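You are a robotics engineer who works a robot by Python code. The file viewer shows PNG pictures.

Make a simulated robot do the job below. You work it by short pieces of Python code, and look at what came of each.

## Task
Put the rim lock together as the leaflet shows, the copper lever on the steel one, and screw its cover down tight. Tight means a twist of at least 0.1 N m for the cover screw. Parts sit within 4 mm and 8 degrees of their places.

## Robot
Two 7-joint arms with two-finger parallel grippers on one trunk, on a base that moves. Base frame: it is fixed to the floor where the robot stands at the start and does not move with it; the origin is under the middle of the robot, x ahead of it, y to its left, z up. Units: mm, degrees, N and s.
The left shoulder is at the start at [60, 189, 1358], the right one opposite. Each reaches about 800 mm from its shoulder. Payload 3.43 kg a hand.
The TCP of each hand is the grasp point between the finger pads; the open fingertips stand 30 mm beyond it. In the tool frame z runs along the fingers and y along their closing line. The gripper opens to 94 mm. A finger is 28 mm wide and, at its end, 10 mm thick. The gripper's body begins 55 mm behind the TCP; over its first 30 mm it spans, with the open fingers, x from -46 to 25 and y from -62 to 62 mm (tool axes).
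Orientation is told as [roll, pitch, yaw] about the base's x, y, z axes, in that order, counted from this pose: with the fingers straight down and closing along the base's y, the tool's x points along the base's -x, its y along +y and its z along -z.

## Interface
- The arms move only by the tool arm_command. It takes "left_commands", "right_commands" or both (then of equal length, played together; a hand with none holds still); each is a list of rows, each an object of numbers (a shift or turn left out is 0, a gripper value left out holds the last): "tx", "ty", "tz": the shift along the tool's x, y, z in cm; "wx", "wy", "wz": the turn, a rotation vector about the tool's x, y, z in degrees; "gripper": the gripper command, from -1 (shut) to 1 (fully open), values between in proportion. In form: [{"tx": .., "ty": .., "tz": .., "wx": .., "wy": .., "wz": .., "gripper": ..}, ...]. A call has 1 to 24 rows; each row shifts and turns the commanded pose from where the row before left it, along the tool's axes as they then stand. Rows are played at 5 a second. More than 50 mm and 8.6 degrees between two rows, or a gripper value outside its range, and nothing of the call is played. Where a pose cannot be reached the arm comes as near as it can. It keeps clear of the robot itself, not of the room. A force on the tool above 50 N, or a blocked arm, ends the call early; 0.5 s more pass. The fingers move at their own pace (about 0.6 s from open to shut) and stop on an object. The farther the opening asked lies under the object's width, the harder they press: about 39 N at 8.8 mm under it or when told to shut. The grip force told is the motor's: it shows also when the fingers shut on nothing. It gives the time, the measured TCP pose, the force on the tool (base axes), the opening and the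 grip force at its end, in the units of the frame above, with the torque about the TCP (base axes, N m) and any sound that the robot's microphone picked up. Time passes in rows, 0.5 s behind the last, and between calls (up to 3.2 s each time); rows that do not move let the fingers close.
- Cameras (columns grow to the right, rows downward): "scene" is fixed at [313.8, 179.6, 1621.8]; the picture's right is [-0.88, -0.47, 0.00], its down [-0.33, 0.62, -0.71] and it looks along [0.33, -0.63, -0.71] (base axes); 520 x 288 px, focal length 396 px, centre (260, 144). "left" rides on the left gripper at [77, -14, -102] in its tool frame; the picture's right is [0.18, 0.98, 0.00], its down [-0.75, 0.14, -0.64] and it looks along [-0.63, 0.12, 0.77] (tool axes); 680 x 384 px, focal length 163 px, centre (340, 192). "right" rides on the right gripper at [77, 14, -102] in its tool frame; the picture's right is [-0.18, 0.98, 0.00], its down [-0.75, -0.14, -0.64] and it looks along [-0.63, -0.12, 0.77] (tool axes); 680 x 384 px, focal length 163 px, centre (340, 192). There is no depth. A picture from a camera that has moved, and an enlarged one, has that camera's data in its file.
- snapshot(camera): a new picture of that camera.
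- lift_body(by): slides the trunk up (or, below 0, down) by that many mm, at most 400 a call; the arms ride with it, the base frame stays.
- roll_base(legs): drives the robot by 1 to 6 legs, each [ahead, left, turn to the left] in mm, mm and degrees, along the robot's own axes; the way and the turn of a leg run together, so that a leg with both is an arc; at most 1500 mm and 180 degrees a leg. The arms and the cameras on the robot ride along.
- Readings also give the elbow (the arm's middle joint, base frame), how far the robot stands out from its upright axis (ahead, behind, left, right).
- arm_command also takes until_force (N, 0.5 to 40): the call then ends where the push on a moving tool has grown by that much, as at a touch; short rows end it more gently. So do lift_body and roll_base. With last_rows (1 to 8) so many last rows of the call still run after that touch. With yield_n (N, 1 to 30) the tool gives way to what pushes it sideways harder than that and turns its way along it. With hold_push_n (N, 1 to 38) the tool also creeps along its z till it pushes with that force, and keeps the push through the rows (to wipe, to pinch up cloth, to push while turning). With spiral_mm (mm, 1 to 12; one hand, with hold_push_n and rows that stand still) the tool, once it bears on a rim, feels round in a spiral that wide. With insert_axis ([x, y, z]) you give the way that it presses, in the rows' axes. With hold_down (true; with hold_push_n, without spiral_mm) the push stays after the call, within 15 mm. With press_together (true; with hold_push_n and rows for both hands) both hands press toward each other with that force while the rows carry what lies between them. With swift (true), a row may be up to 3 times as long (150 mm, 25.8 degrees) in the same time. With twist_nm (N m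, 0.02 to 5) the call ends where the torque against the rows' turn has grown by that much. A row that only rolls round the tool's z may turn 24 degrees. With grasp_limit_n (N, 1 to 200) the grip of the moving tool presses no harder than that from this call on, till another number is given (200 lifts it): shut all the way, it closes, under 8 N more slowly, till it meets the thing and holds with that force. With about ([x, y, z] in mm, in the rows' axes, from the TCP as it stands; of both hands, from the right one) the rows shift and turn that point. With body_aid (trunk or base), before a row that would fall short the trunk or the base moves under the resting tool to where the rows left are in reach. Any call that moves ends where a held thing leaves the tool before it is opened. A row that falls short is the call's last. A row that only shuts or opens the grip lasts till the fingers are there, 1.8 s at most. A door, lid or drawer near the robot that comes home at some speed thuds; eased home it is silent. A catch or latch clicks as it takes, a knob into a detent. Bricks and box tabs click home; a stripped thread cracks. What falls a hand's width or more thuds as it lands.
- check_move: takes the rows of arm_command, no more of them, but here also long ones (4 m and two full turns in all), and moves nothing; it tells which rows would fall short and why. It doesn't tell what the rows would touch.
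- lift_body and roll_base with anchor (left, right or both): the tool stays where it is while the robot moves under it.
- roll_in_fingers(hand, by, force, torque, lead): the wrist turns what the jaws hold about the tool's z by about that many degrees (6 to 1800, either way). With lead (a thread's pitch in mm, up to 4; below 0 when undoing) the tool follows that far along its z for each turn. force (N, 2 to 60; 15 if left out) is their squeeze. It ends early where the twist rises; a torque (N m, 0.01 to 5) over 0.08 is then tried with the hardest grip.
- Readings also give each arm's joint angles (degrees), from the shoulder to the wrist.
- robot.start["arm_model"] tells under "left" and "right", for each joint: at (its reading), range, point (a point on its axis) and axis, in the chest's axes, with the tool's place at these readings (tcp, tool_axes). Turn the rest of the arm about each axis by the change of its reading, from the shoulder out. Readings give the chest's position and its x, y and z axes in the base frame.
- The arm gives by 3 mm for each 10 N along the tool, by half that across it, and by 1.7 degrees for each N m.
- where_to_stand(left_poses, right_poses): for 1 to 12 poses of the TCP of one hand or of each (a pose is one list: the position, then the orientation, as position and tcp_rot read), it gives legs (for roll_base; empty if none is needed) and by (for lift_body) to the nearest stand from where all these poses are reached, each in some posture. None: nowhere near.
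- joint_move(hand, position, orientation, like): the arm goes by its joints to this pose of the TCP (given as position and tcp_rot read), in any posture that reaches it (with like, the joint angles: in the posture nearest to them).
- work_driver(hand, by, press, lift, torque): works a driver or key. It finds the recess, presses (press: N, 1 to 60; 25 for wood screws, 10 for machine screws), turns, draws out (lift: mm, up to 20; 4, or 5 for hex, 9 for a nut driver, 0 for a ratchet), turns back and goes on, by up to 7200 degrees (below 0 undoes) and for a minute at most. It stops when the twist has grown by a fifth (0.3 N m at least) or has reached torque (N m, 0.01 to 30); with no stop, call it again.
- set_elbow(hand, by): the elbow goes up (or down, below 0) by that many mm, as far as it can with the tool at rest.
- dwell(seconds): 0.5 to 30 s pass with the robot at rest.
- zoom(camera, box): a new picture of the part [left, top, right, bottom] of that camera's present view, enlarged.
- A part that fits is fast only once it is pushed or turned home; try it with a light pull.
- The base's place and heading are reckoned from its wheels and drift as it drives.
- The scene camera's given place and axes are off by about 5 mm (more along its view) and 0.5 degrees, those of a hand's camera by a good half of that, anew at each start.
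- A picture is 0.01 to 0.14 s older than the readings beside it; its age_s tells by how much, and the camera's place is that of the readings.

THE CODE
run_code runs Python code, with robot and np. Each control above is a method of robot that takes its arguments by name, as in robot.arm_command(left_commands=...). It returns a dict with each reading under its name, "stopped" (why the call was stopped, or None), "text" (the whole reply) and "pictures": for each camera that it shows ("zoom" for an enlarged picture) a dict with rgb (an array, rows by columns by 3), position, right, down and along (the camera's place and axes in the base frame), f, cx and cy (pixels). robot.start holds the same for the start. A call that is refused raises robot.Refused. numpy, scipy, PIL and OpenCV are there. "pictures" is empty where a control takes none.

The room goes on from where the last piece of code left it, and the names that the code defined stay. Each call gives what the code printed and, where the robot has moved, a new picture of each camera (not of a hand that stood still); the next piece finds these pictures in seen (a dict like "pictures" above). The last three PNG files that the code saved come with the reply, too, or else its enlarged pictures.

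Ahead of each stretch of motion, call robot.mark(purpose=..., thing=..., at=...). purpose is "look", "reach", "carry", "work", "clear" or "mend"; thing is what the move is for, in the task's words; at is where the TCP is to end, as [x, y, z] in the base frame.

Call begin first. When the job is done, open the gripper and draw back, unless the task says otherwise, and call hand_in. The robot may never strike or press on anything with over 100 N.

Request:
begin()

```text
The code runs in /workdir/runs/start0.
time_s: 0.0
left_position: [343.3, -71.2, 1135.2]
left_tcp_rot: [0.0, 0.1, 0.1]
left_force: [-0.3, 0.9, -0.1]
left_moment: [0.0, -0.02, 0.0]
left_width: 94.0
left_grip_force: 0.0
left_joint angles: [-42.3, 32.6, 17.5, 103.3, 0.0, 26.6, 42.3]
left_elbow: [229.0, 32.2, 1566.5]
right_position: [288.9, -369.2, 1124.7]
right_tcp_rot: [0.1, 0.1, 0.0]
right_force: [1.4, 0.4, 0.6]
right_moment: [0.02, -0.01, 0.02]
right_width: 94.1
right_grip_force: 0.2
right_joint angles: [38.3, 18.5, 30.4, 117.5, -0.1, 13.5, -38.2]
right_elbow: [211.8, -305.5, 1585.6]
trunk travel left (down, up): [-930.0, 60.0]
robot x, y, heading: [-0.1, 0.1, -0.2]
stands out: [398.0, 230.0, 280.0, 432.0]
chest position: [1.4, -1.0, 1357.1]
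chest axes: [[1.0, 0.0, -0.0012], [0.0, 1.0, 0.0014], [0.0012, -0.0014, 1.0]]
at 0 s; pictures: scene, right, left
```

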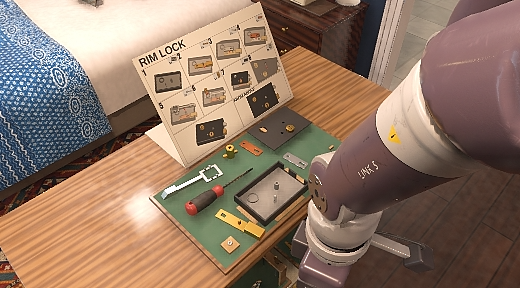

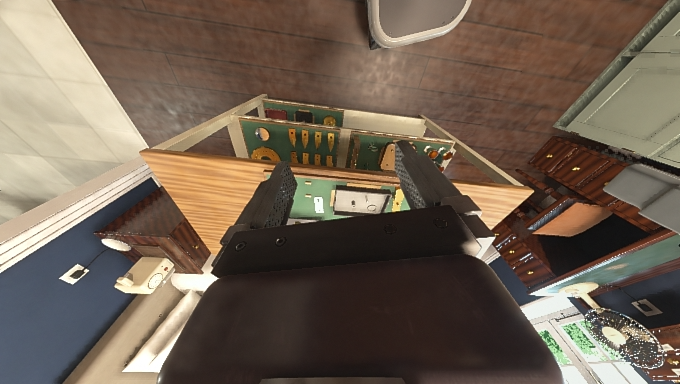

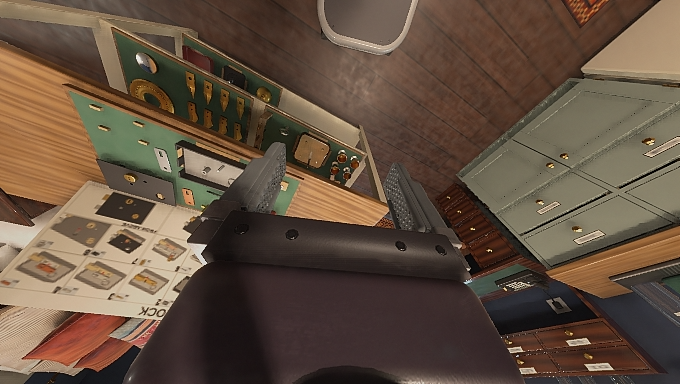

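```python
from PIL import Image
import numpy as np, json
print(robot.start.keys())
print({k:v for k,v in robot.start.items() if k not in('pictures','text')})
def Z(cam,box,name):
    r=robot.zoom(camera=cam,box=box)
    p=r['pictures']['zoom']
    Image.fromarray(p['rgb']).save(name)
    print(name,p['rgb'].shape,{k:v for k,v in p.items() if k!='rgb'})
    return p
z1=Z('scene',[130,0,300,170],'z1.png')
z2=Z('scene',[145,100,345,280],'z2.png')
```

```text
dict_keys(['stopped', 'text', 'time_s', 'left_position', 'left_tcp_rot', 'left_force', 'left_moment', 'left_width', 'left_grip_force', 'left_joint angles', 'left_elbow', 'right_position', 'right_tcp_rot', 'right_force', 'right_moment', 'right_width', 'right_grip_force', 'right_joint angles', 'right_elbow', 'trunk travel left (down, up)', 'robot x, y, heading', 'stands out', 'chest position', 'chest axes', 'pictures', 'arm_model'])
{'stopped': None, 'time_s': 0.0, 'left_position': [343.3, -71.2, 1135.2], 'left_tcp_rot': [0.0, 0.1, 0.1], 'left_force': [-0.3, 0.9, -0.1], 'left_moment': [0.0, -0.02, 0.0], 'left_width': 94.0, 'left_grip_force': 0.0, 'left_joint angles': [-42.3, 32.6, 17.5, 103.3, 0.0, 26.6, 42.3], 'left_elbow': [229.0, 32.2, 1566.5], 'right_position': [288.9, -369.2, 1124.7], 'right_tcp_rot': [0.1, 0.1, 0.0], 'right_force': [1.4, 0.4, 0.6], 'right_moment': [0.02, -0.01, 0.02], 'right_width': 94.1, 'right_grip_force': 0.2, 'right_joint angles': [38.3, 18.5, 30.4, 117.5, -0.1, 13.5, -38.2], 'right_elbow': [211.8, -305.5, 1585.6], 'trunk travel left (down, up)': [-930.0, 60.0], 'robot x, y, heading': [-0.1, 0.1, -0.2], 'stands out': [398.0, 230.0, 280.0, 432.0], 'chest position': [1.4, -1.0, 1357.1], 'chest axes': [[1.0, 0.0, -0.0012], [0.0, 1.0, 0.0014], [0.0012, -0.0014, 1.0]], 'arm_model': {'left': {'at': [-42.32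, 32.61, 17.48, 103.28, 0.02, 26.61, 42.3], 'range': [[-129.0, 129.0], [-18.0, 155.0], [-26.0, 95.0], [2.0, 147.0], [-164.0, 164.0], [-115.0, 55.0], [-172.0, 172.0]], 'point': [[58.6, 190.6, -99.8], [58.4, 190.7, 0.2], [121.5, 133.3, 134.1], [228.0, 36.5, 209.6], [279.6, -10.6, 147.9], [340.8, -66.4, -16.4], [340.9, -66.5, -86.4]], 'axis': [[-0.0012, 0.0014, 1.0], [0.6733, 0.7394, -0.0003], [0.6733, 0.7394, -0.0003], [0.6733, 0.7394, -0.0003], [-0.3325, 0.303, 0.8931], [0.673, 0.7396, -0.0004], [-0.0013, 0.0018, 1.0]], 'slides': [False, False, False, False, False, False, False], 'tcp': [341.1, -66.7, -221.4], 'tool_axes': [[-1.0, 0.0, -0.0013], [0.0, 1.0, -0.0018], [0.0013, -0.0018, -1.0]]}, 'right': {'at': [38.27, 18.49, 30.45, 117.51, -0.06, 13.54, -38.21], 'range': [[-129.0, 129.0], [-18.0, 155.0], [-26.0, 95.0], [2.0, 147.0], [-164.0, 164.0], [-115.0, 55.0], [-172.0, 172.0]], 'point': [[58.6, -187.1, -99.3], [58.4, -186.9, 0.7], [97.8, -217.9, 151.4], [209.6, -306.0, 229.8], [252.1, -339.6, 153.9], [286.1, -366.5, -24.9], [286.2, -366.7, -94.9]], 'axis': [[0.0012, -0.0014, -1.0], [0.6193, 0.7852, -0.0004], [0.6193, 0.7852, -0.0004], [0.6193, 0.7852, -0.0004], [0.1852, -0.1465, -0.9717], [0.6185, 0.7858, -0.0006], [0.0012, -0.0018, -1.0]], 'slides': [False, False, False, False, False, False, False], 'tcp': [286.4, -366.9, -229.9], 'tool_axes': [[-1.0, -0.0001, -0.0012], [-0.0001, 1.0, -0.0018], [0.0012, -0.0018, -1.0]]}}}
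z1.png (288, 520, 3) {'position': array([ 313.8,  179.6, 1621.8]), 'right': array([-0.8836, -0.4682,  0.    ]), 'down': array([-0.3308,  0.6243, -0.7077]), 'along': array([ 0.3314, -0.6254, -0.7065]), 'f': 670.3, 'cx': 336.2, 'cy': 244.0, 'age_s': 0.114}
z2.png (288, 520, 3) {'position': array([ 313.8,  179.6, 1621.8]), 'right': array([-0.8836, -0.4682,  0.    ]), 'down': array([-0.3308,  0.6243, -0.7077]), 'along': array([ 0.3314, -0.6254, -0.7065]), 'f': 633.0, 'cx': 284.0, 'cy': 70.4, 'age_s': 0.114}
at 0 s; pictures: z1.png, z2.png
```

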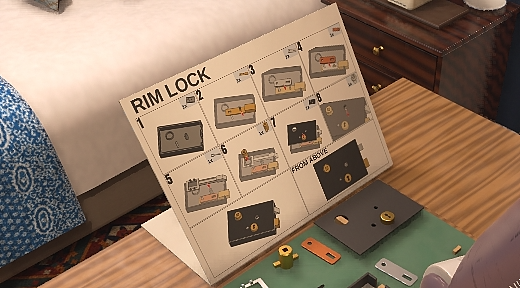

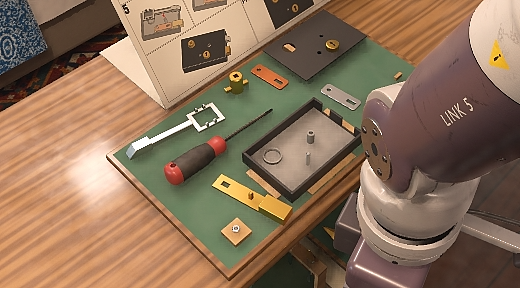

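```python
def ZZ(cam,cx,cy,w=87,h=48):
    r=robot.zoom(camera=cam,box=[cx-w/2,cy-h/2,cx+w/2,cy+h/2])
    return r['pictures']['zoom']
def grid(ps,name,cols=2,s=1.5):
    ims=[Image.fromarray(p['rgb']) for p in ps]
    w,h=ims[0].size; w=int(w*s);h=int(h*s)
    rows=(len(ims)+cols-1)//cols
    G=Image.new('RGB',(w*cols,h*rows))
    for i,im in enumerate(ims): G.paste(im.resize((w,h),Image.LANCZOS),((i%cols)*w,(i//cols)*h))
    G.save(name)
ps=[ZZ('scene',183,74),ZZ('scene',242,43),ZZ('scene',196,105),ZZ('scene',252,73)]
print([ (p['rgb'].shape,p['f']) for p in ps])
grid(ps[:2],'a.png',1,2.5);grid(ps[2:],'b.png',1,2.5)
grid([ZZ('scene',208,132),ZZ('scene',262,103)],'c.png',1,2.5)
```

```text
[((288, 520, 3), 2364.7), ((288, 520, 3), 2364.7), ((288, 520, 3), 2364.7), ((288, 520, 3), 2364.7)]
at 0 s; pictures: a.png, b.png, c.png
```

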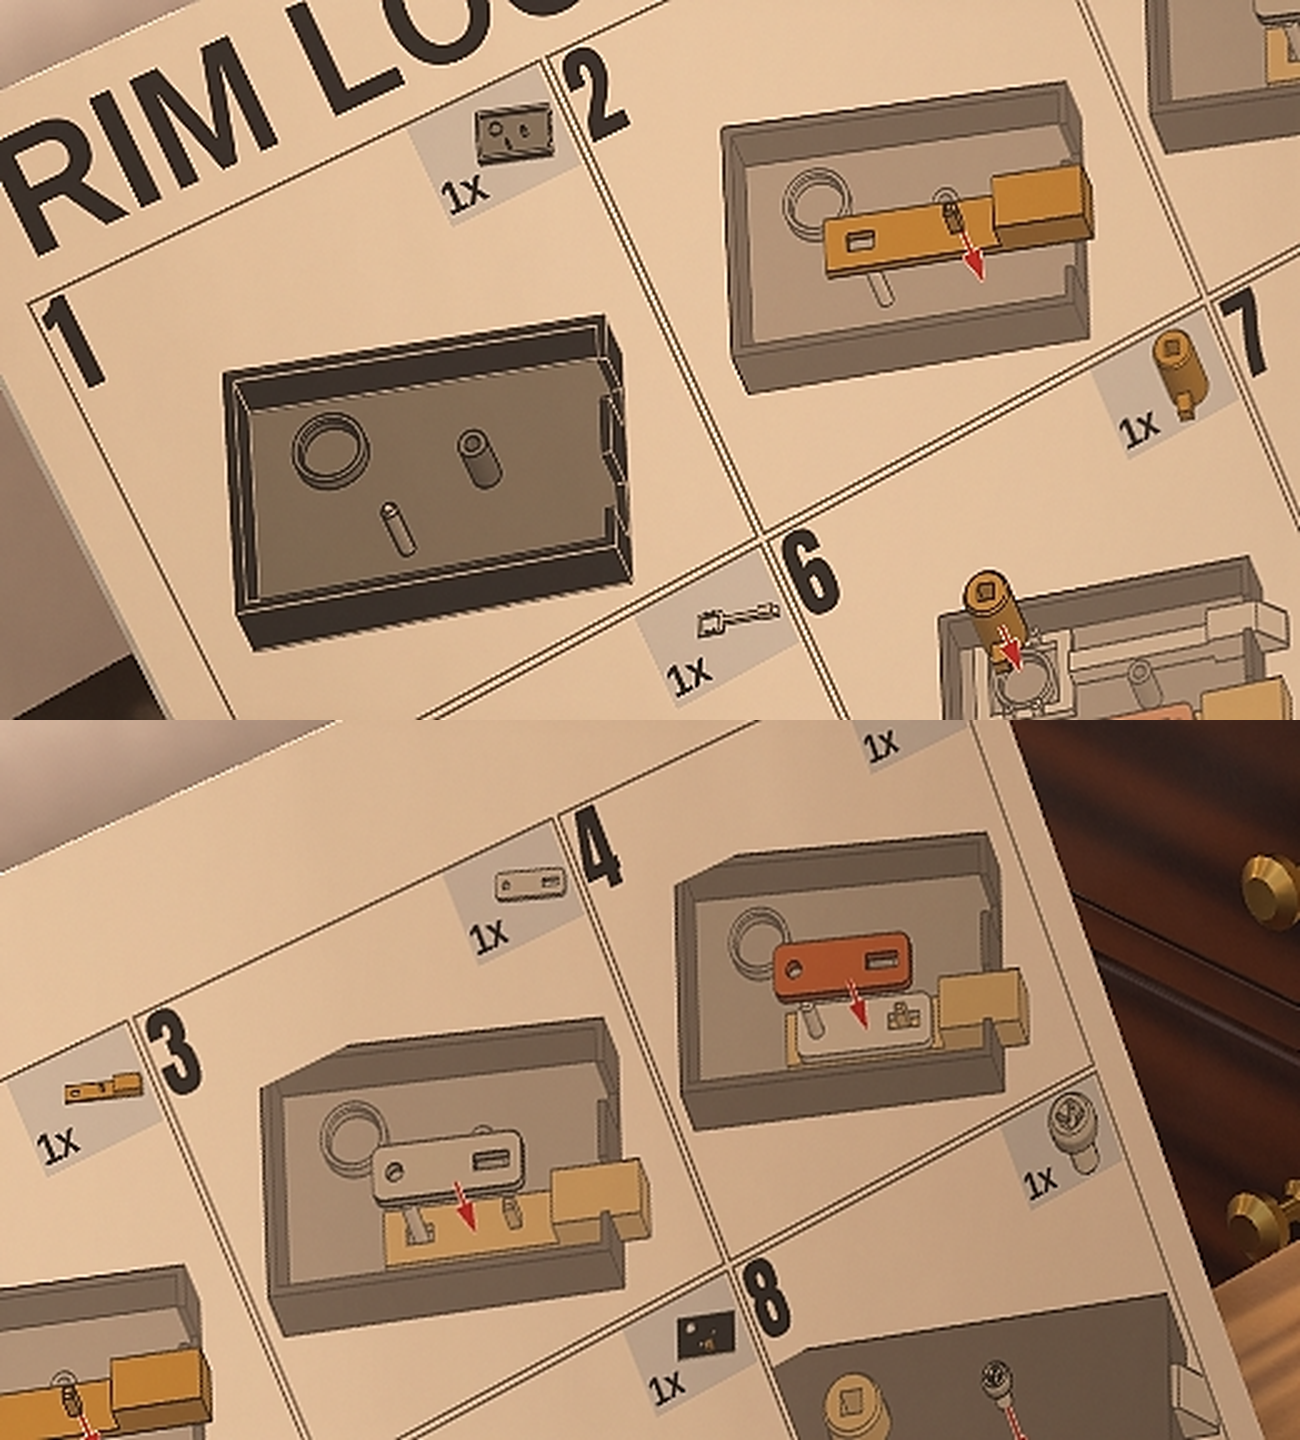

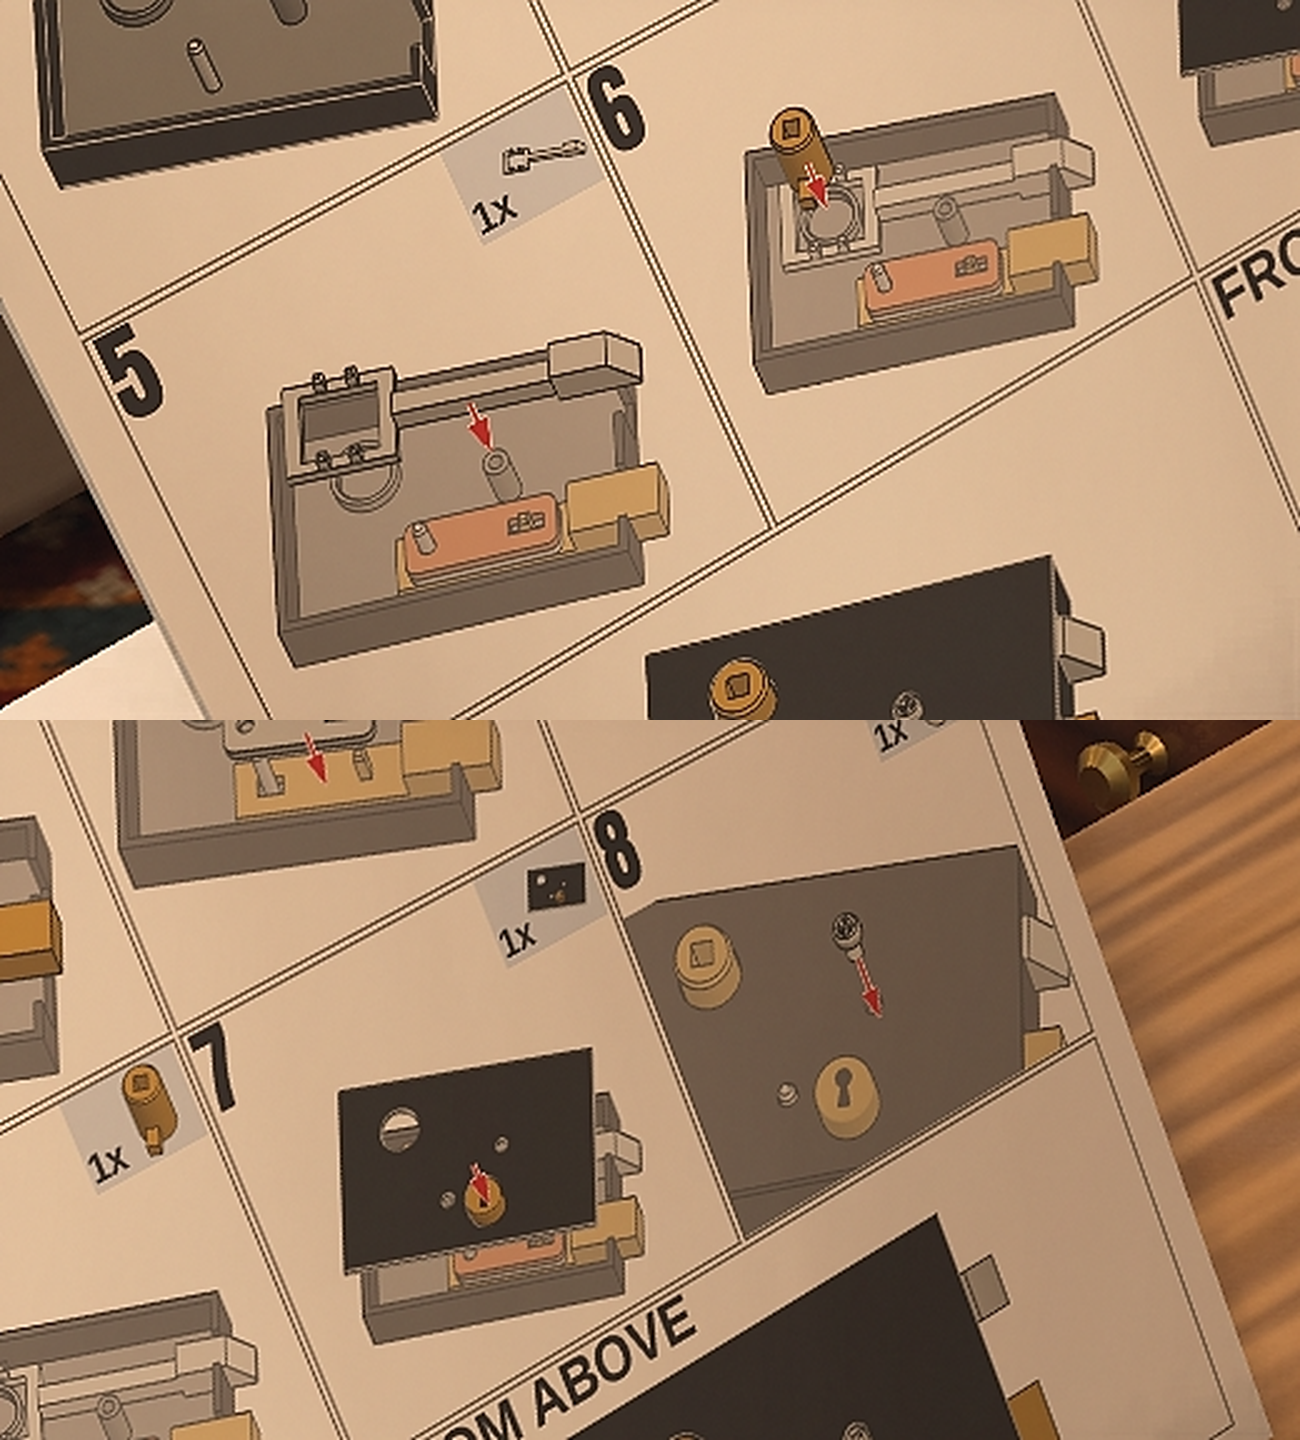

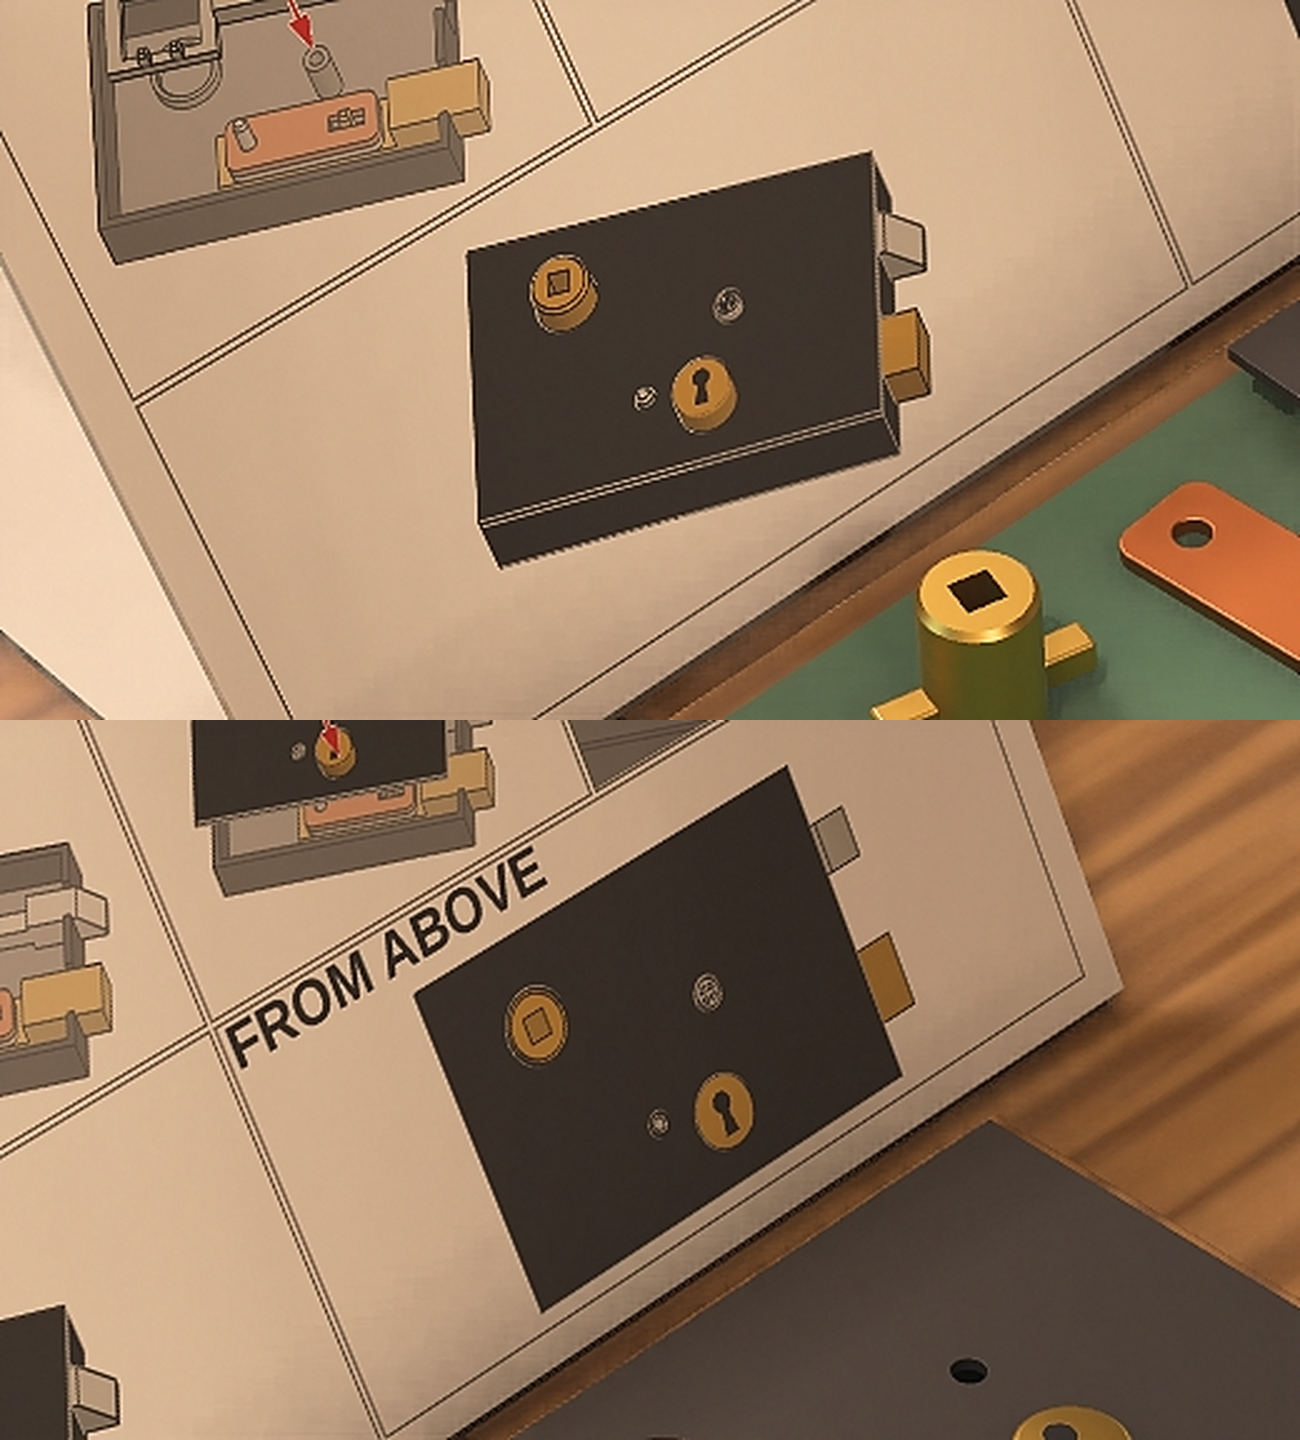

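```python
S={}
S['caseL']=ZZ('scene',262,205);S['caseR']=ZZ('scene',280,182)
S['bolt']=ZZ('scene',238,228);S['latch']=ZZ('scene',195,182)
S['lev']=ZZ('scene',266,153);S['cover']=ZZ('scene',280,128)
S['drv']=ZZ('scene',218,193); S['screw']=ZZ('scene',230,250)
grid([S['caseL'],S['caseR']],'a.png',1,2.5);grid([S['bolt'],S['latch']],'b.png',1,2.5)
grid([S['lev'],S['cover']],'c.png',1,2.5)
```

```text
at 0 s; pictures: a.png, b.png, c.png
```

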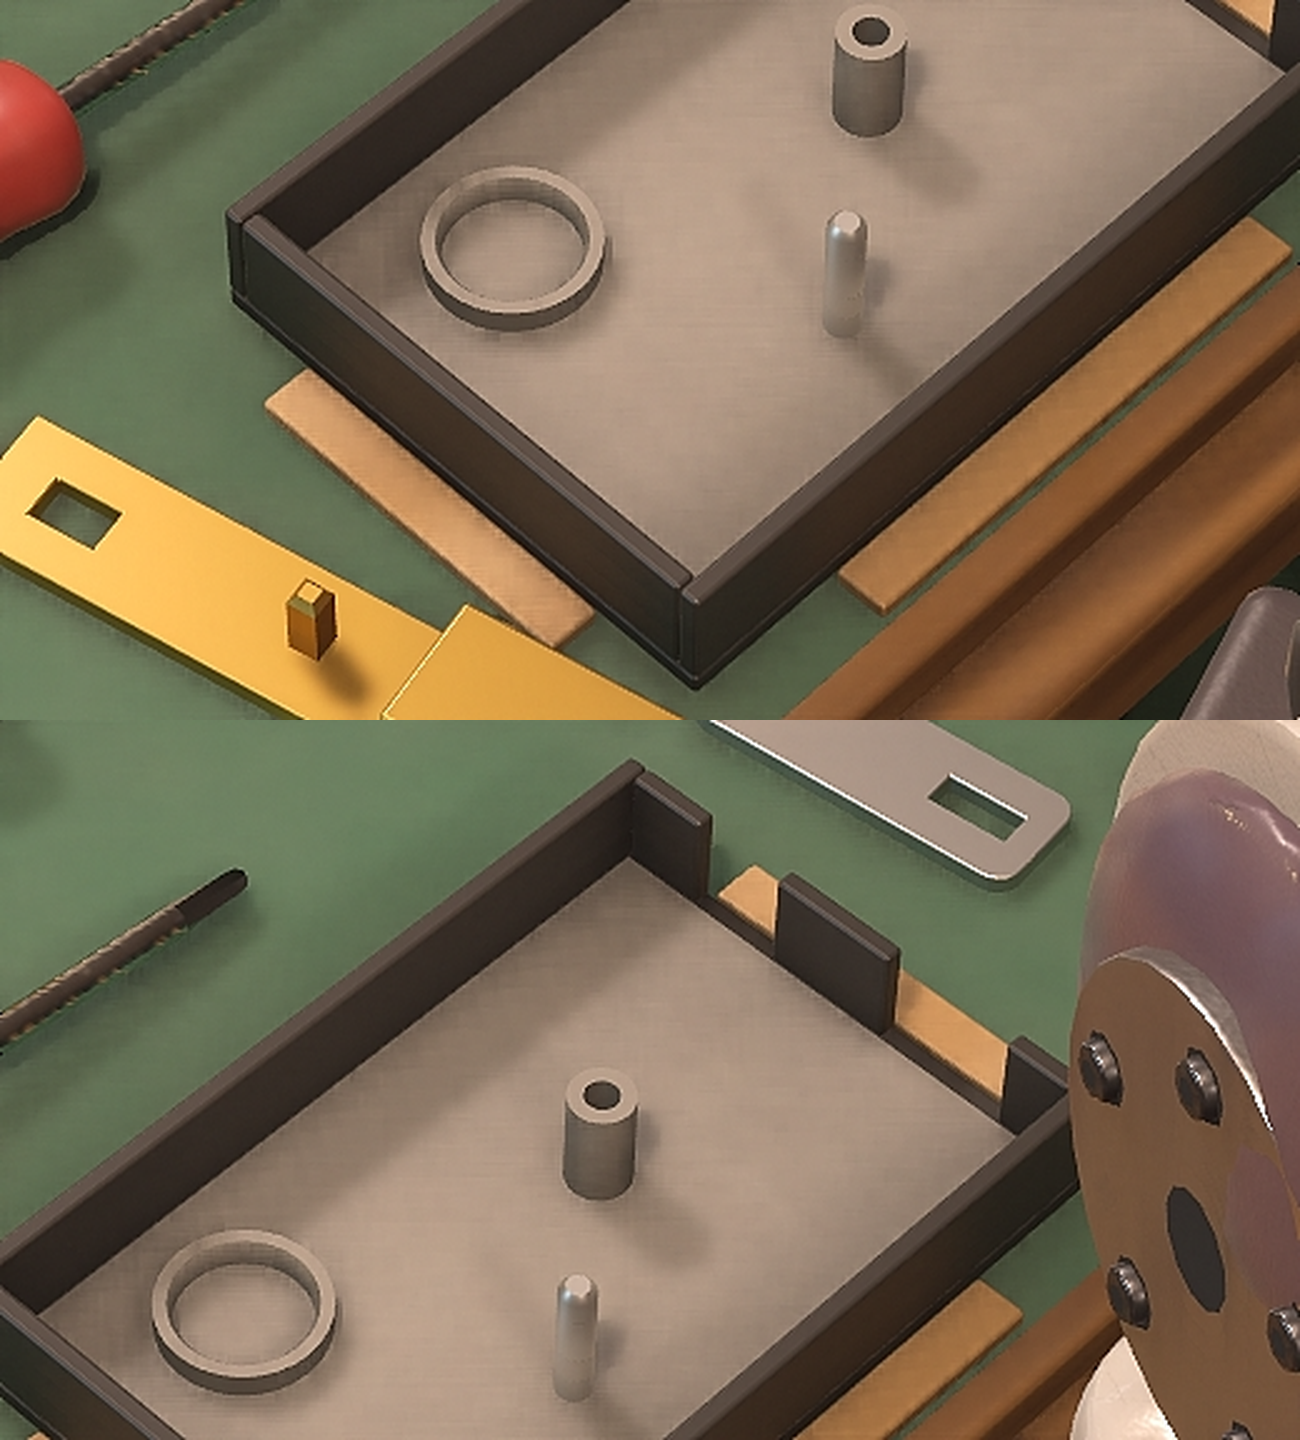

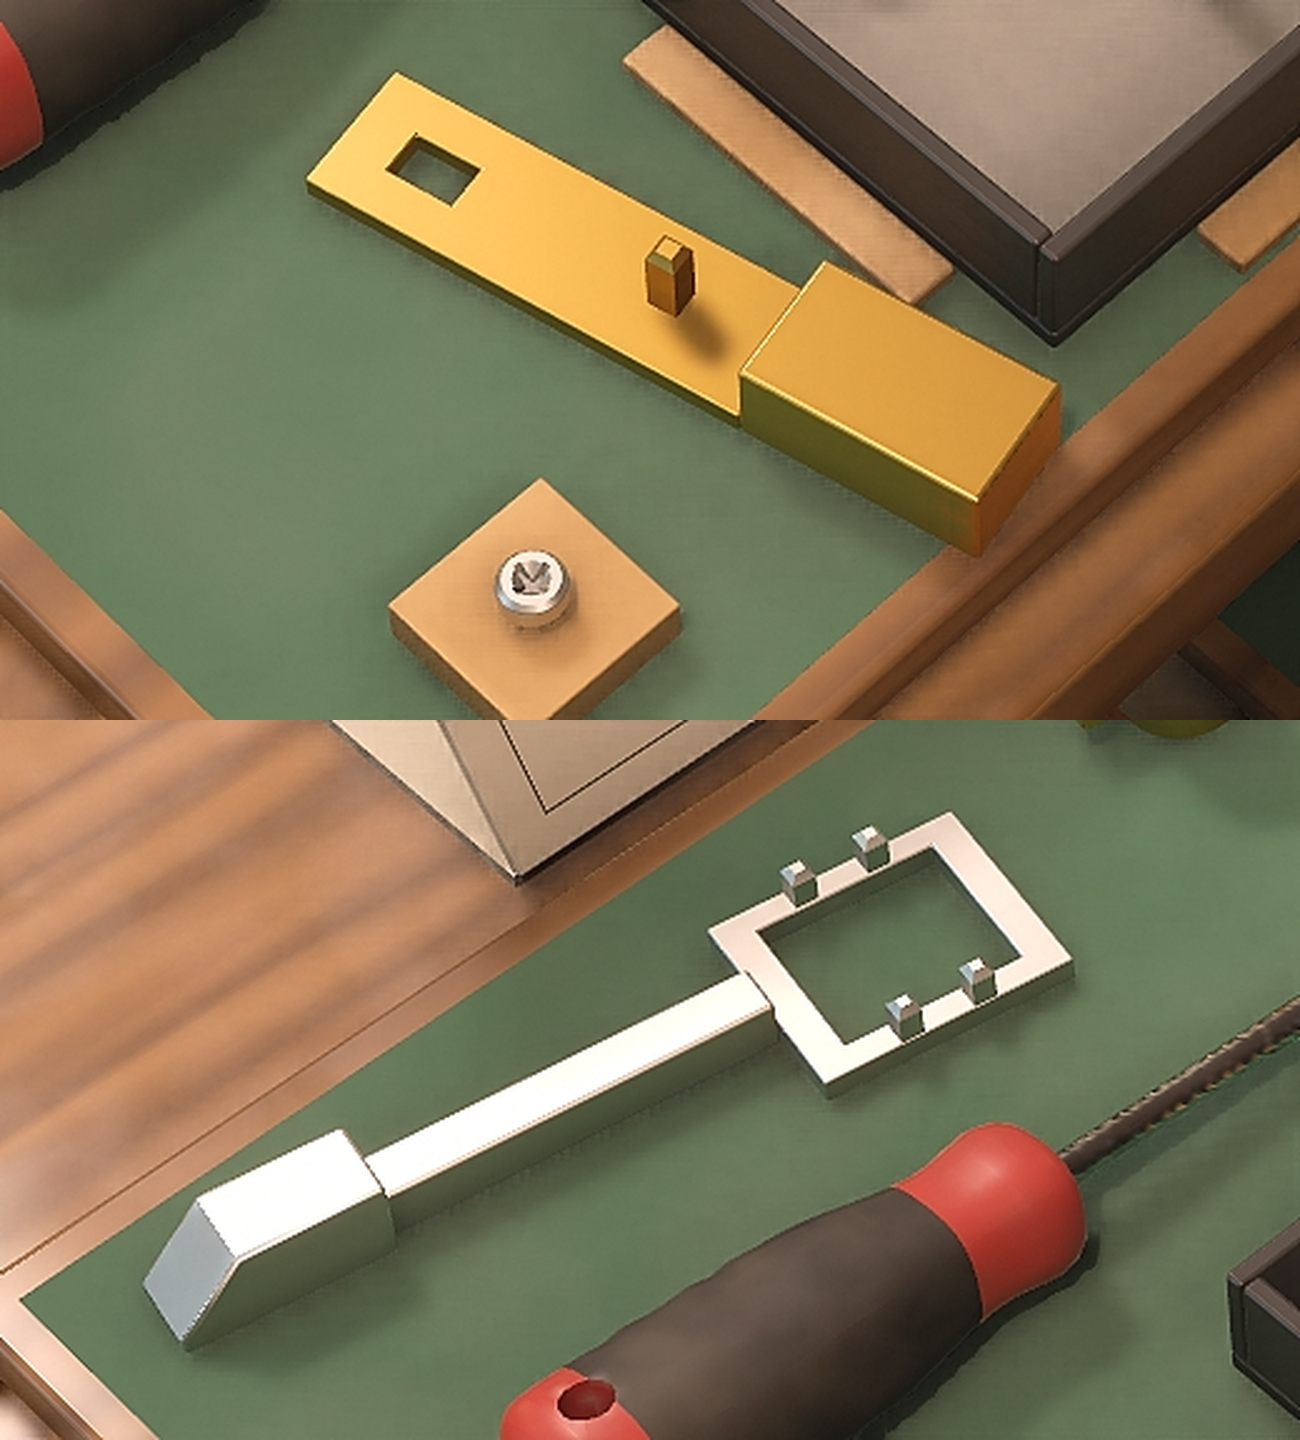

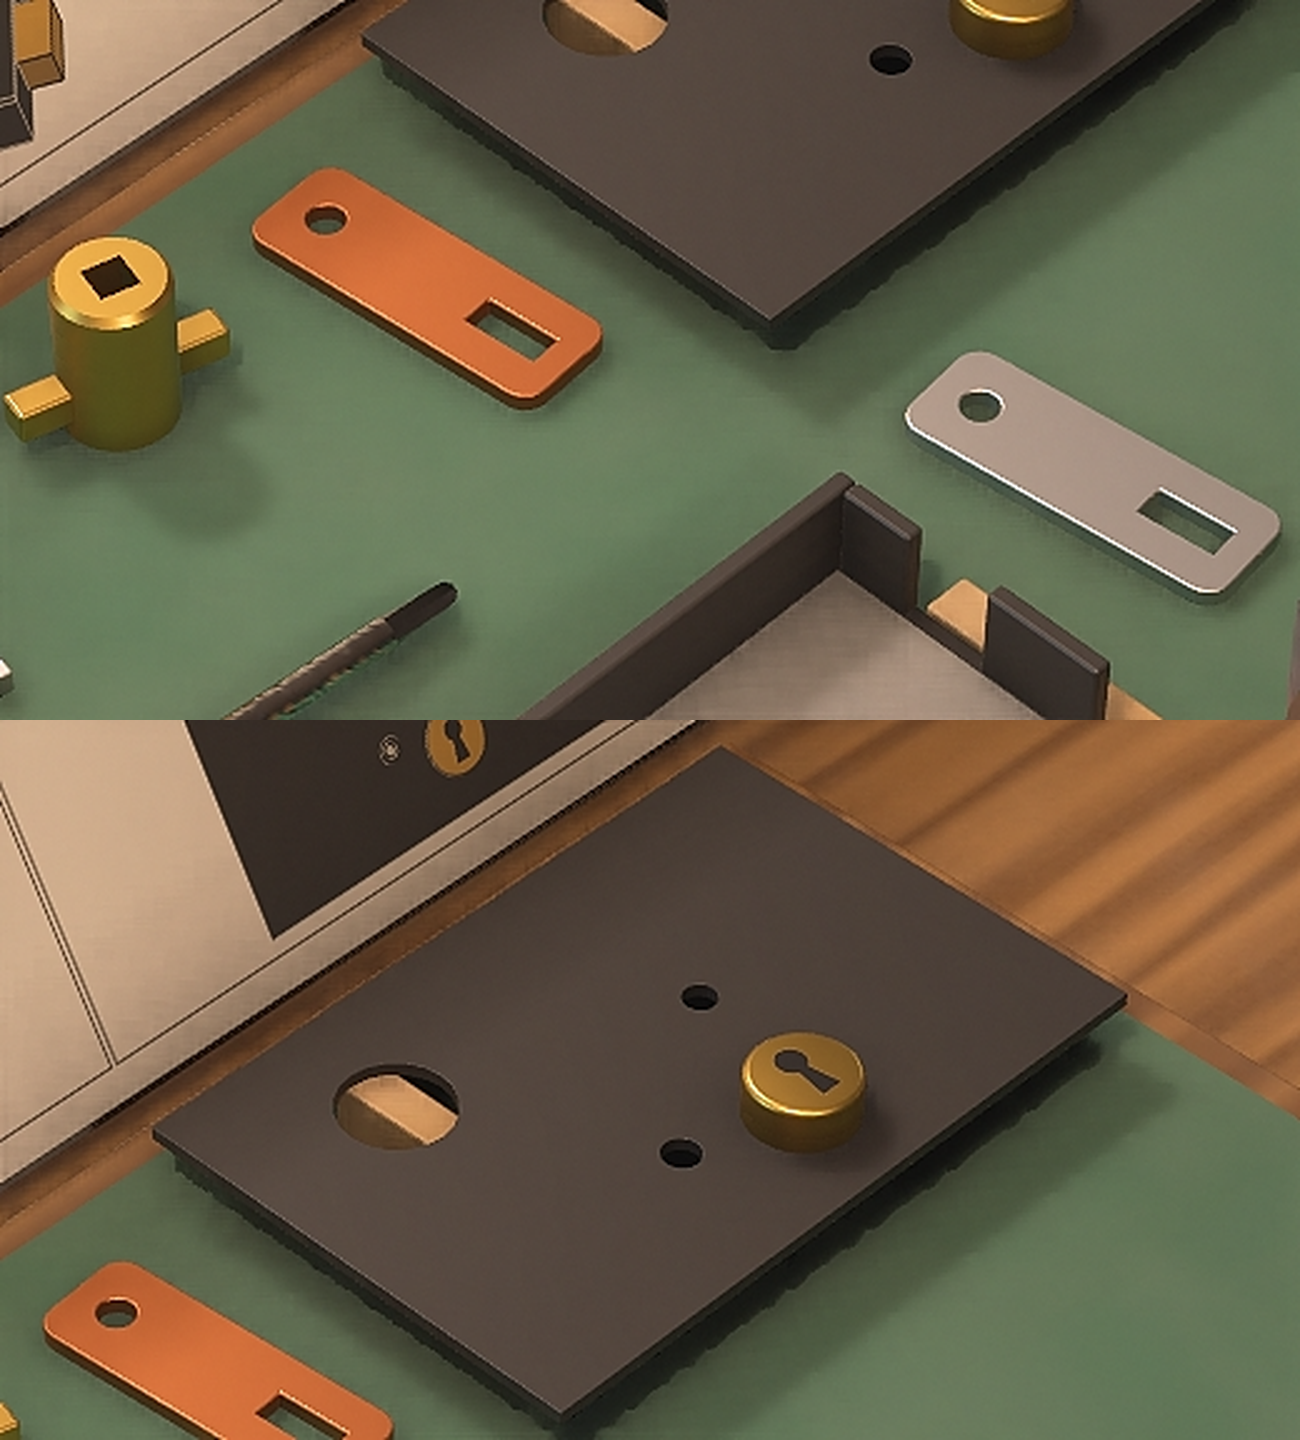

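```python
def ZH(cam,cx,cy,w=114,h=64):
    r=robot.zoom(camera=cam,box=[cx-w/2,cy-h/2,cx+w/2,cy+h/2])
    return r['pictures']['zoom']
S['L1']=ZH('left',200,170);S['L2']=ZH('left',125,150,150,84)
S['R1']=ZH('right',352,197)
S['pegs']=ZZ('scene',322,150)
grid([S['L1'],S['L2']],'a.png',1,2);grid([S['R1']],'b.png',1,2)
grid([S['drv'],S['pegs']],'c.png',1,2.5)
for k in ['L1','R1']: print({a:b for a,b in S[k].items() if a!='rgb'},S[k]['rgb'].shape)
```

```text
{'position': array([ 264.8,  -85.3, 1238.7]), 'right': array([-0.1851,  0.9827,  0.0018]), 'down': array([0.7547, 0.141 , 0.6407]), 'along': array([ 0.6294,  0.1199, -0.7678]), 'f': 974.3, 'cx': 1175.1, 'cy': 323.2, 'age_s': 0.039} (384, 680, 3)
{'position': array([ 212.1, -355. , 1226.9]), 'right': array([0.1851, 0.9827, 0.0015]), 'down': array([ 0.7541, -0.143 ,  0.6411]), 'along': array([ 0.6301, -0.1175, -0.7675]), 'f': 974.3, 'cx': 268.4, 'cy': 162.2, 'age_s': 0.031} (384, 680, 3)
at 0 s; pictures: a.png, b.png, c.png
```

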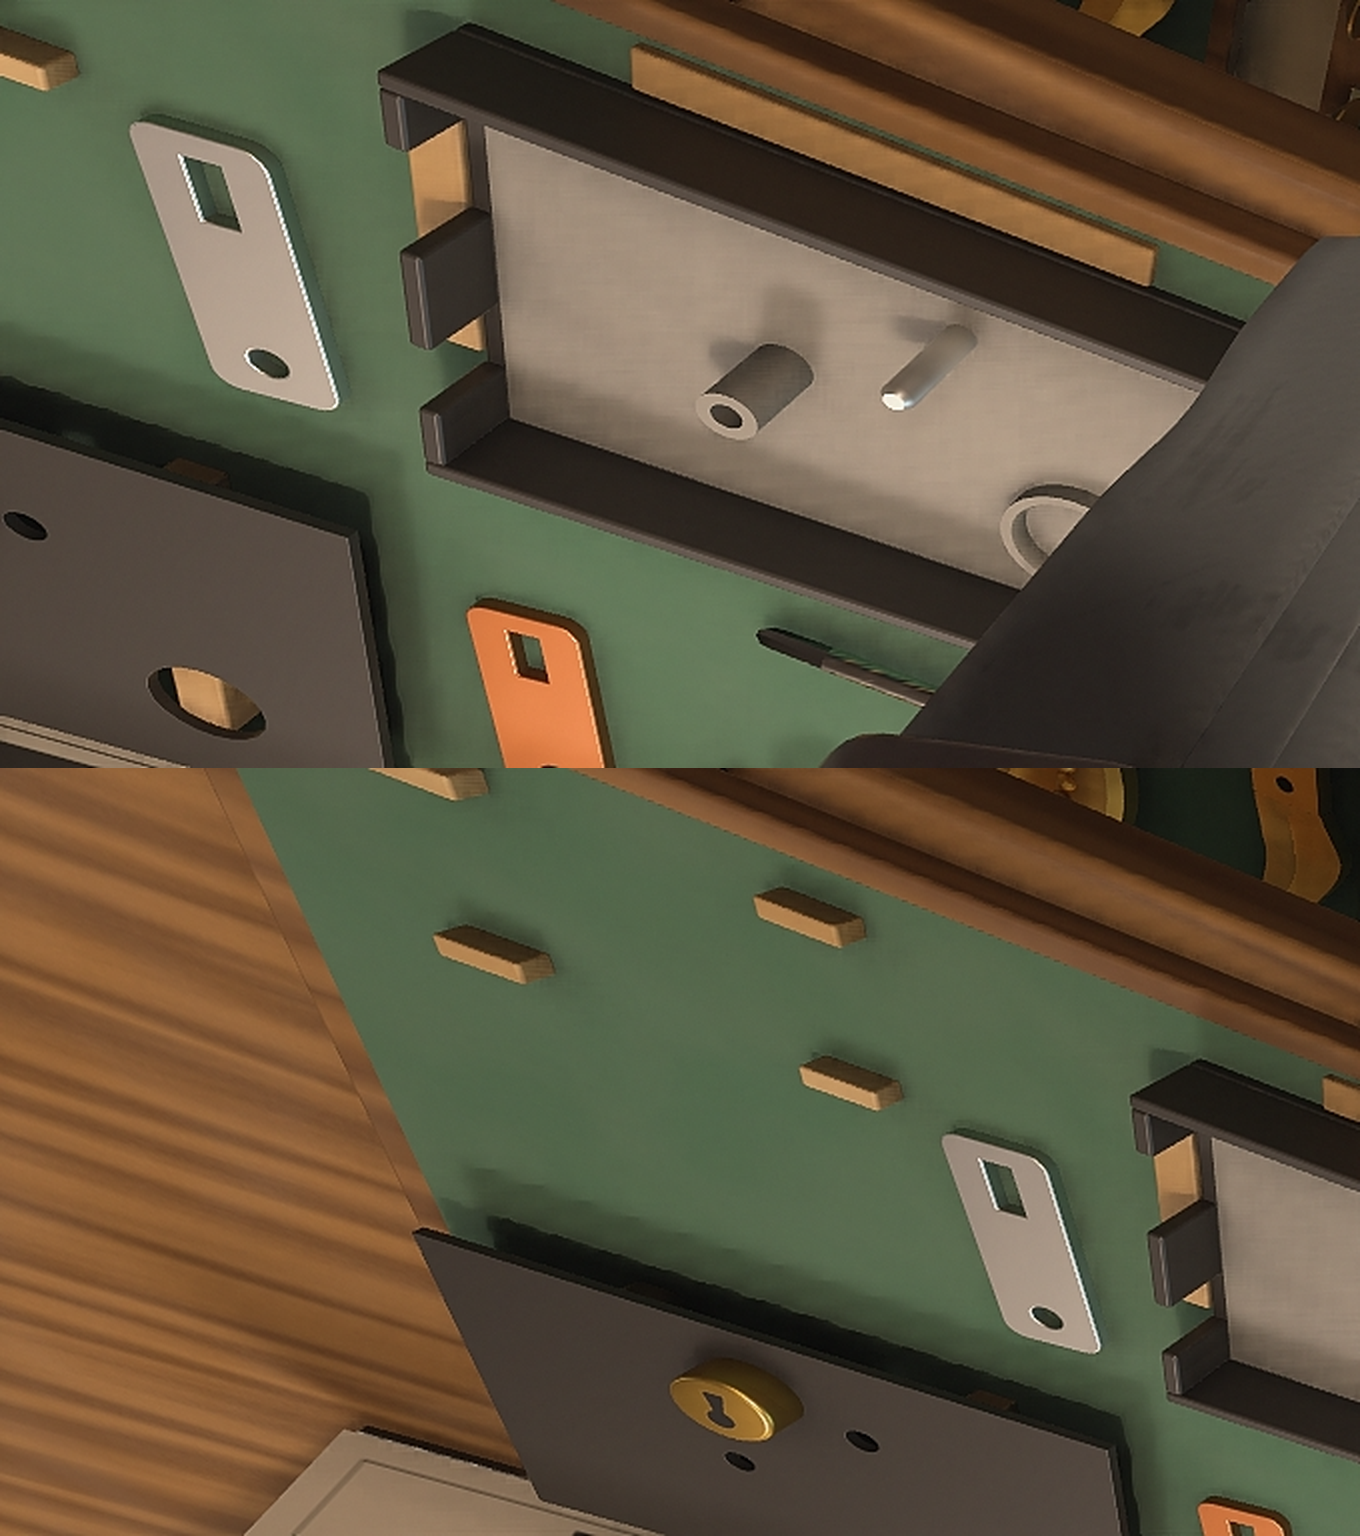

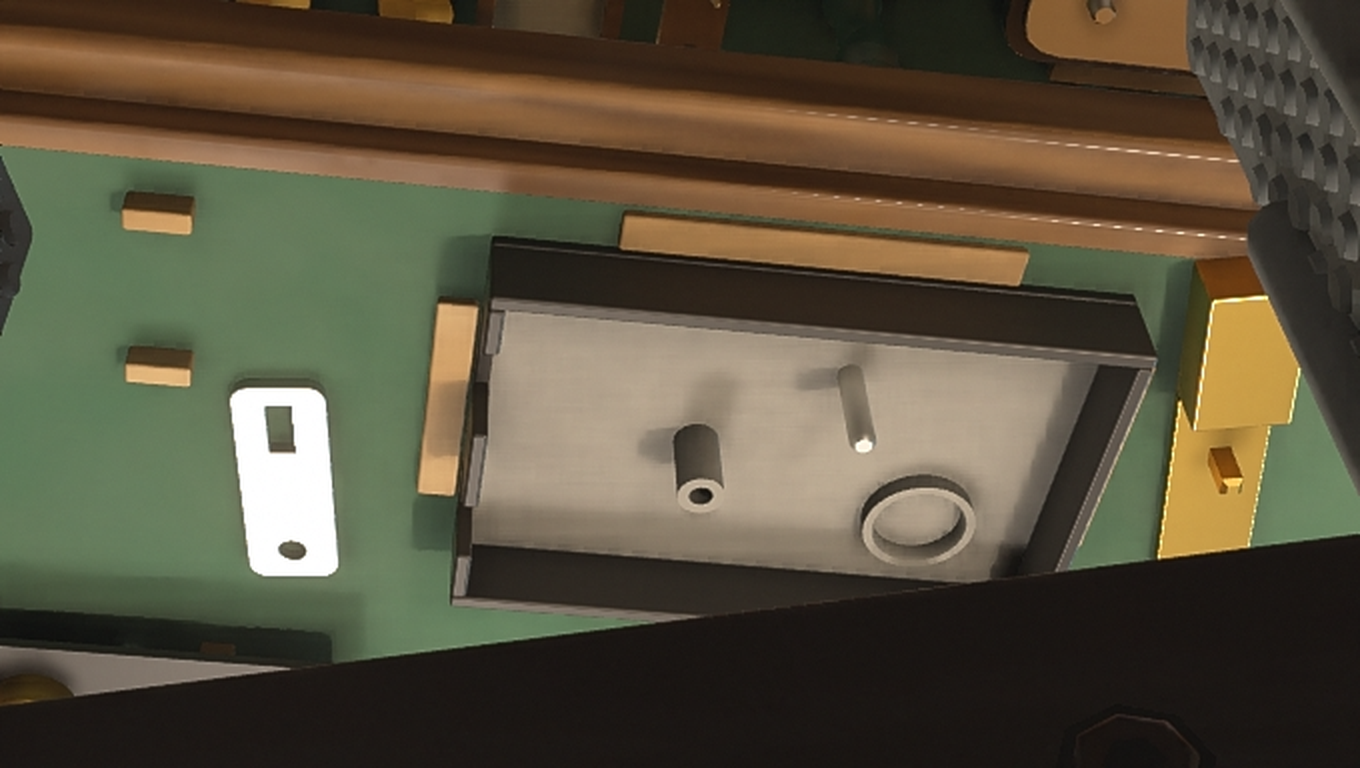

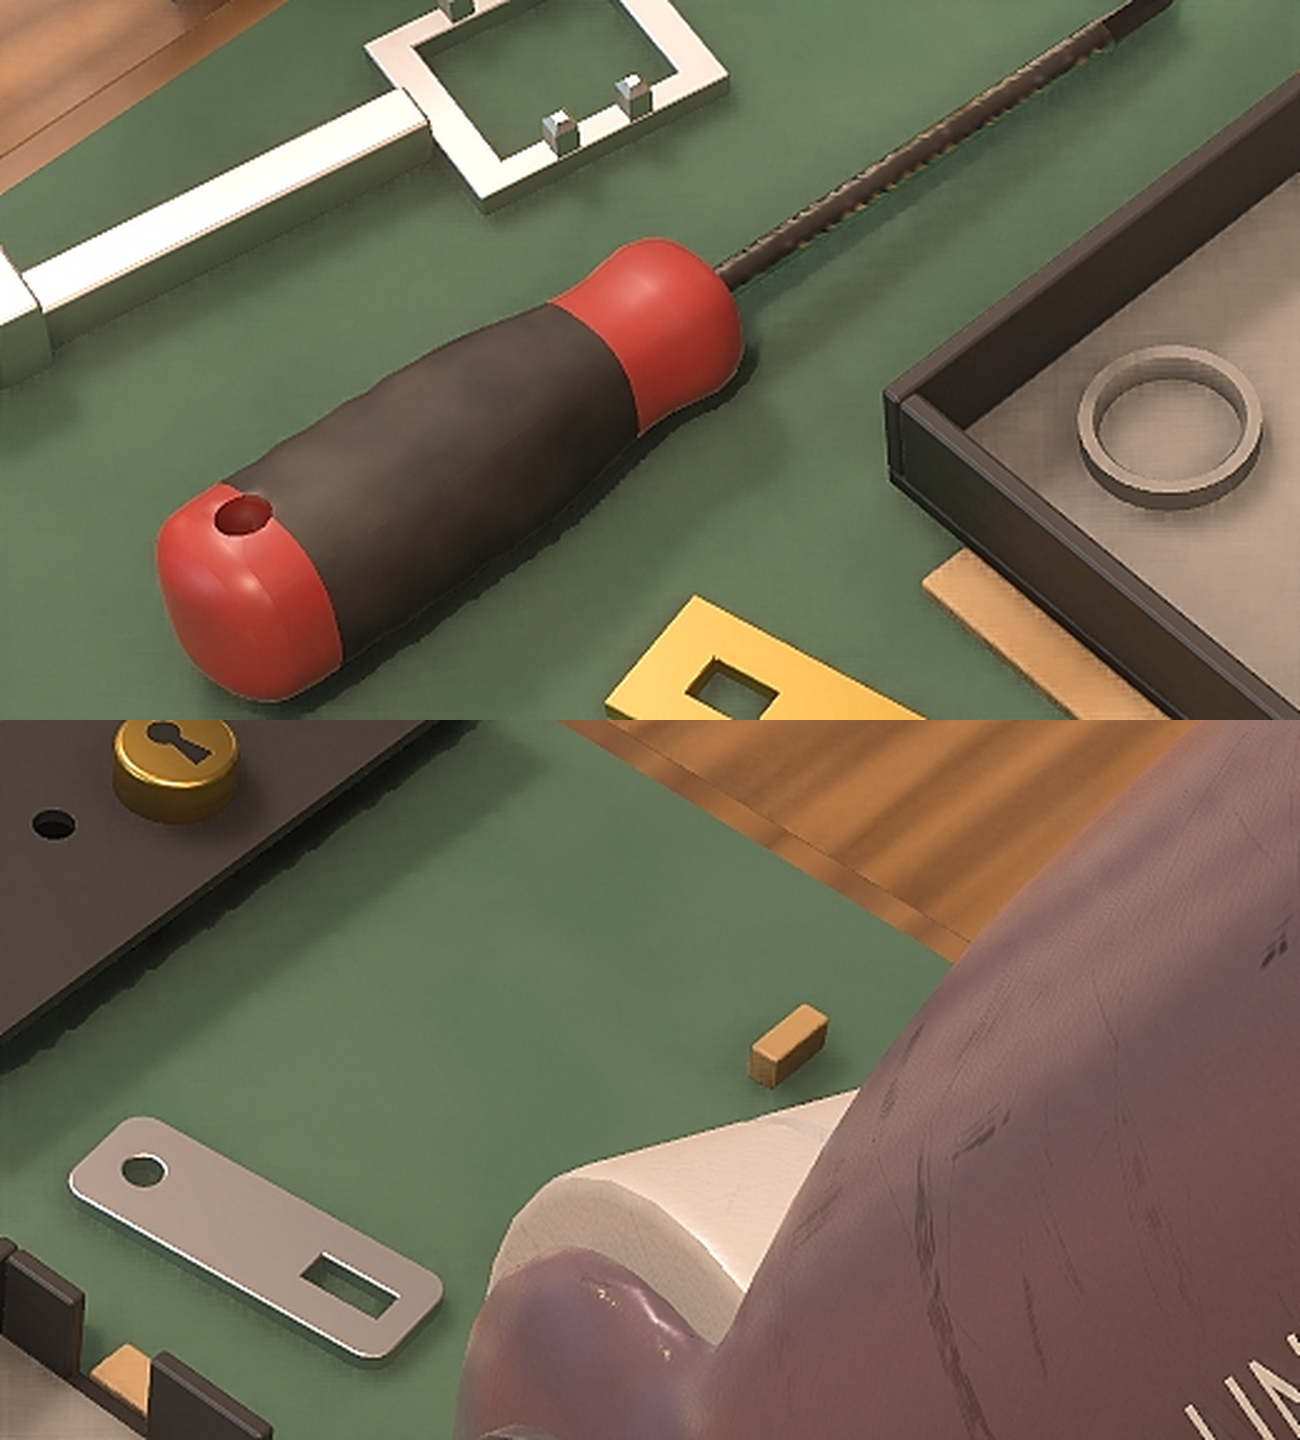

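```python
np.set_printoptions(precision=2,suppress=True,linewidth=150)
def ray(p,u,v,s=1.0):
    u=u/s;v=v/s
    d=np.array(p['along'])+np.array(p['right'])*(u-p['cx'])/p['f']+np.array(p['down'])*(v-p['cy'])/p['f']
    return np.array(p['position'],float),d/np.linalg.norm(d)
def tri(rs):
    A=np.zeros((3,3));b=np.zeros(3)
    for o,d in rs:
        M=np.eye(3)-np.outer(d,d);A+=M;b+=M@o
    x=np.linalg.solve(A,b)
    return x,[round(float(np.linalg.norm(np.cross(x-o,d))),2) for o,d in rs]
def onz(p,u,v,z,s=1.0):
    o,d=ray(p,u,v,s);return o+d*(z-o[2])/d[2]
def proj(p,X):
    X=np.array(X,float)-np.array(p['position']);z=X@np.array(p['along'])
    return np.stack([p['cx']+p['f']*(X@np.array(p['right']))/z,p['cy']+p['f']*(X@np.array(p['down']))/z],-1)
P={'post':[('caseR',601,375,2.5),('L1',726,416,2),('R1',700,494,2)],
'pin':[('caseR',578,564,2.5),('L1',895,401,2),('R1',863,445,2)],
'sthole':[('lev',981,405,2.5),('L1',264,362,2),('R1',292,549,2)],
'ring':[('caseR',244,583,2.5),('R1',917,526,2)],
'covcorner':[('lev',770,317,2.5),('L1',349,539,2)]}
for k,v in P.items():
    rs=[ray(S[n],u,w,s) for n,u,w,s in v]
    print(k,tri(rs))
    if len(rs)==3: print('   ',tri(rs[:2]),tri(rs[1:]),tri(rs[::2]))
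```

```text
post (array([ 559.39, -380.55,  881.7 ]), [5.09, 6.49, 2.85])
    (array([ 567.72, -392.85,  868.33]), [4.82, 4.82]) (array([ 547.76, -377.61,  892.65]), [1.12, 1.12]) (array([ 563.72, -379.25,  876.7 ]), [1.35, 1.35])
pin (array([ 543.73, -339.59,  888.1 ]), [4.76, 6.03, 2.83])
    (array([ 552.57, -351.93,  873.16]), [4.11, 4.11]) (array([ 533.21, -337.87,  898.1 ]), [0.92, 0.92]) (array([ 547.42, -337.8 ,  884.06]), [1.54, 1.54])
sthole (array([ 579.79, -493.22,  861.39]), [5.76, 7.17, 2.62])
    (array([ 586.47, -505.14,  851.  ]), [5.95, 5.95]) (array([ 566.09, -486.25,  874.46]), [1.12, 1.12]) (array([ 585.75, -494.  ,  854.19]), [0.84, 0.84])
ring (array([ 600.1 , -324.68,  862.8 ]), [1.13, 1.13])
covcorner (array([ 624.03, -493.42,  865.84]), [5.37, 5.37])
at 0 s; pictures: none, as the robot has not moved
```

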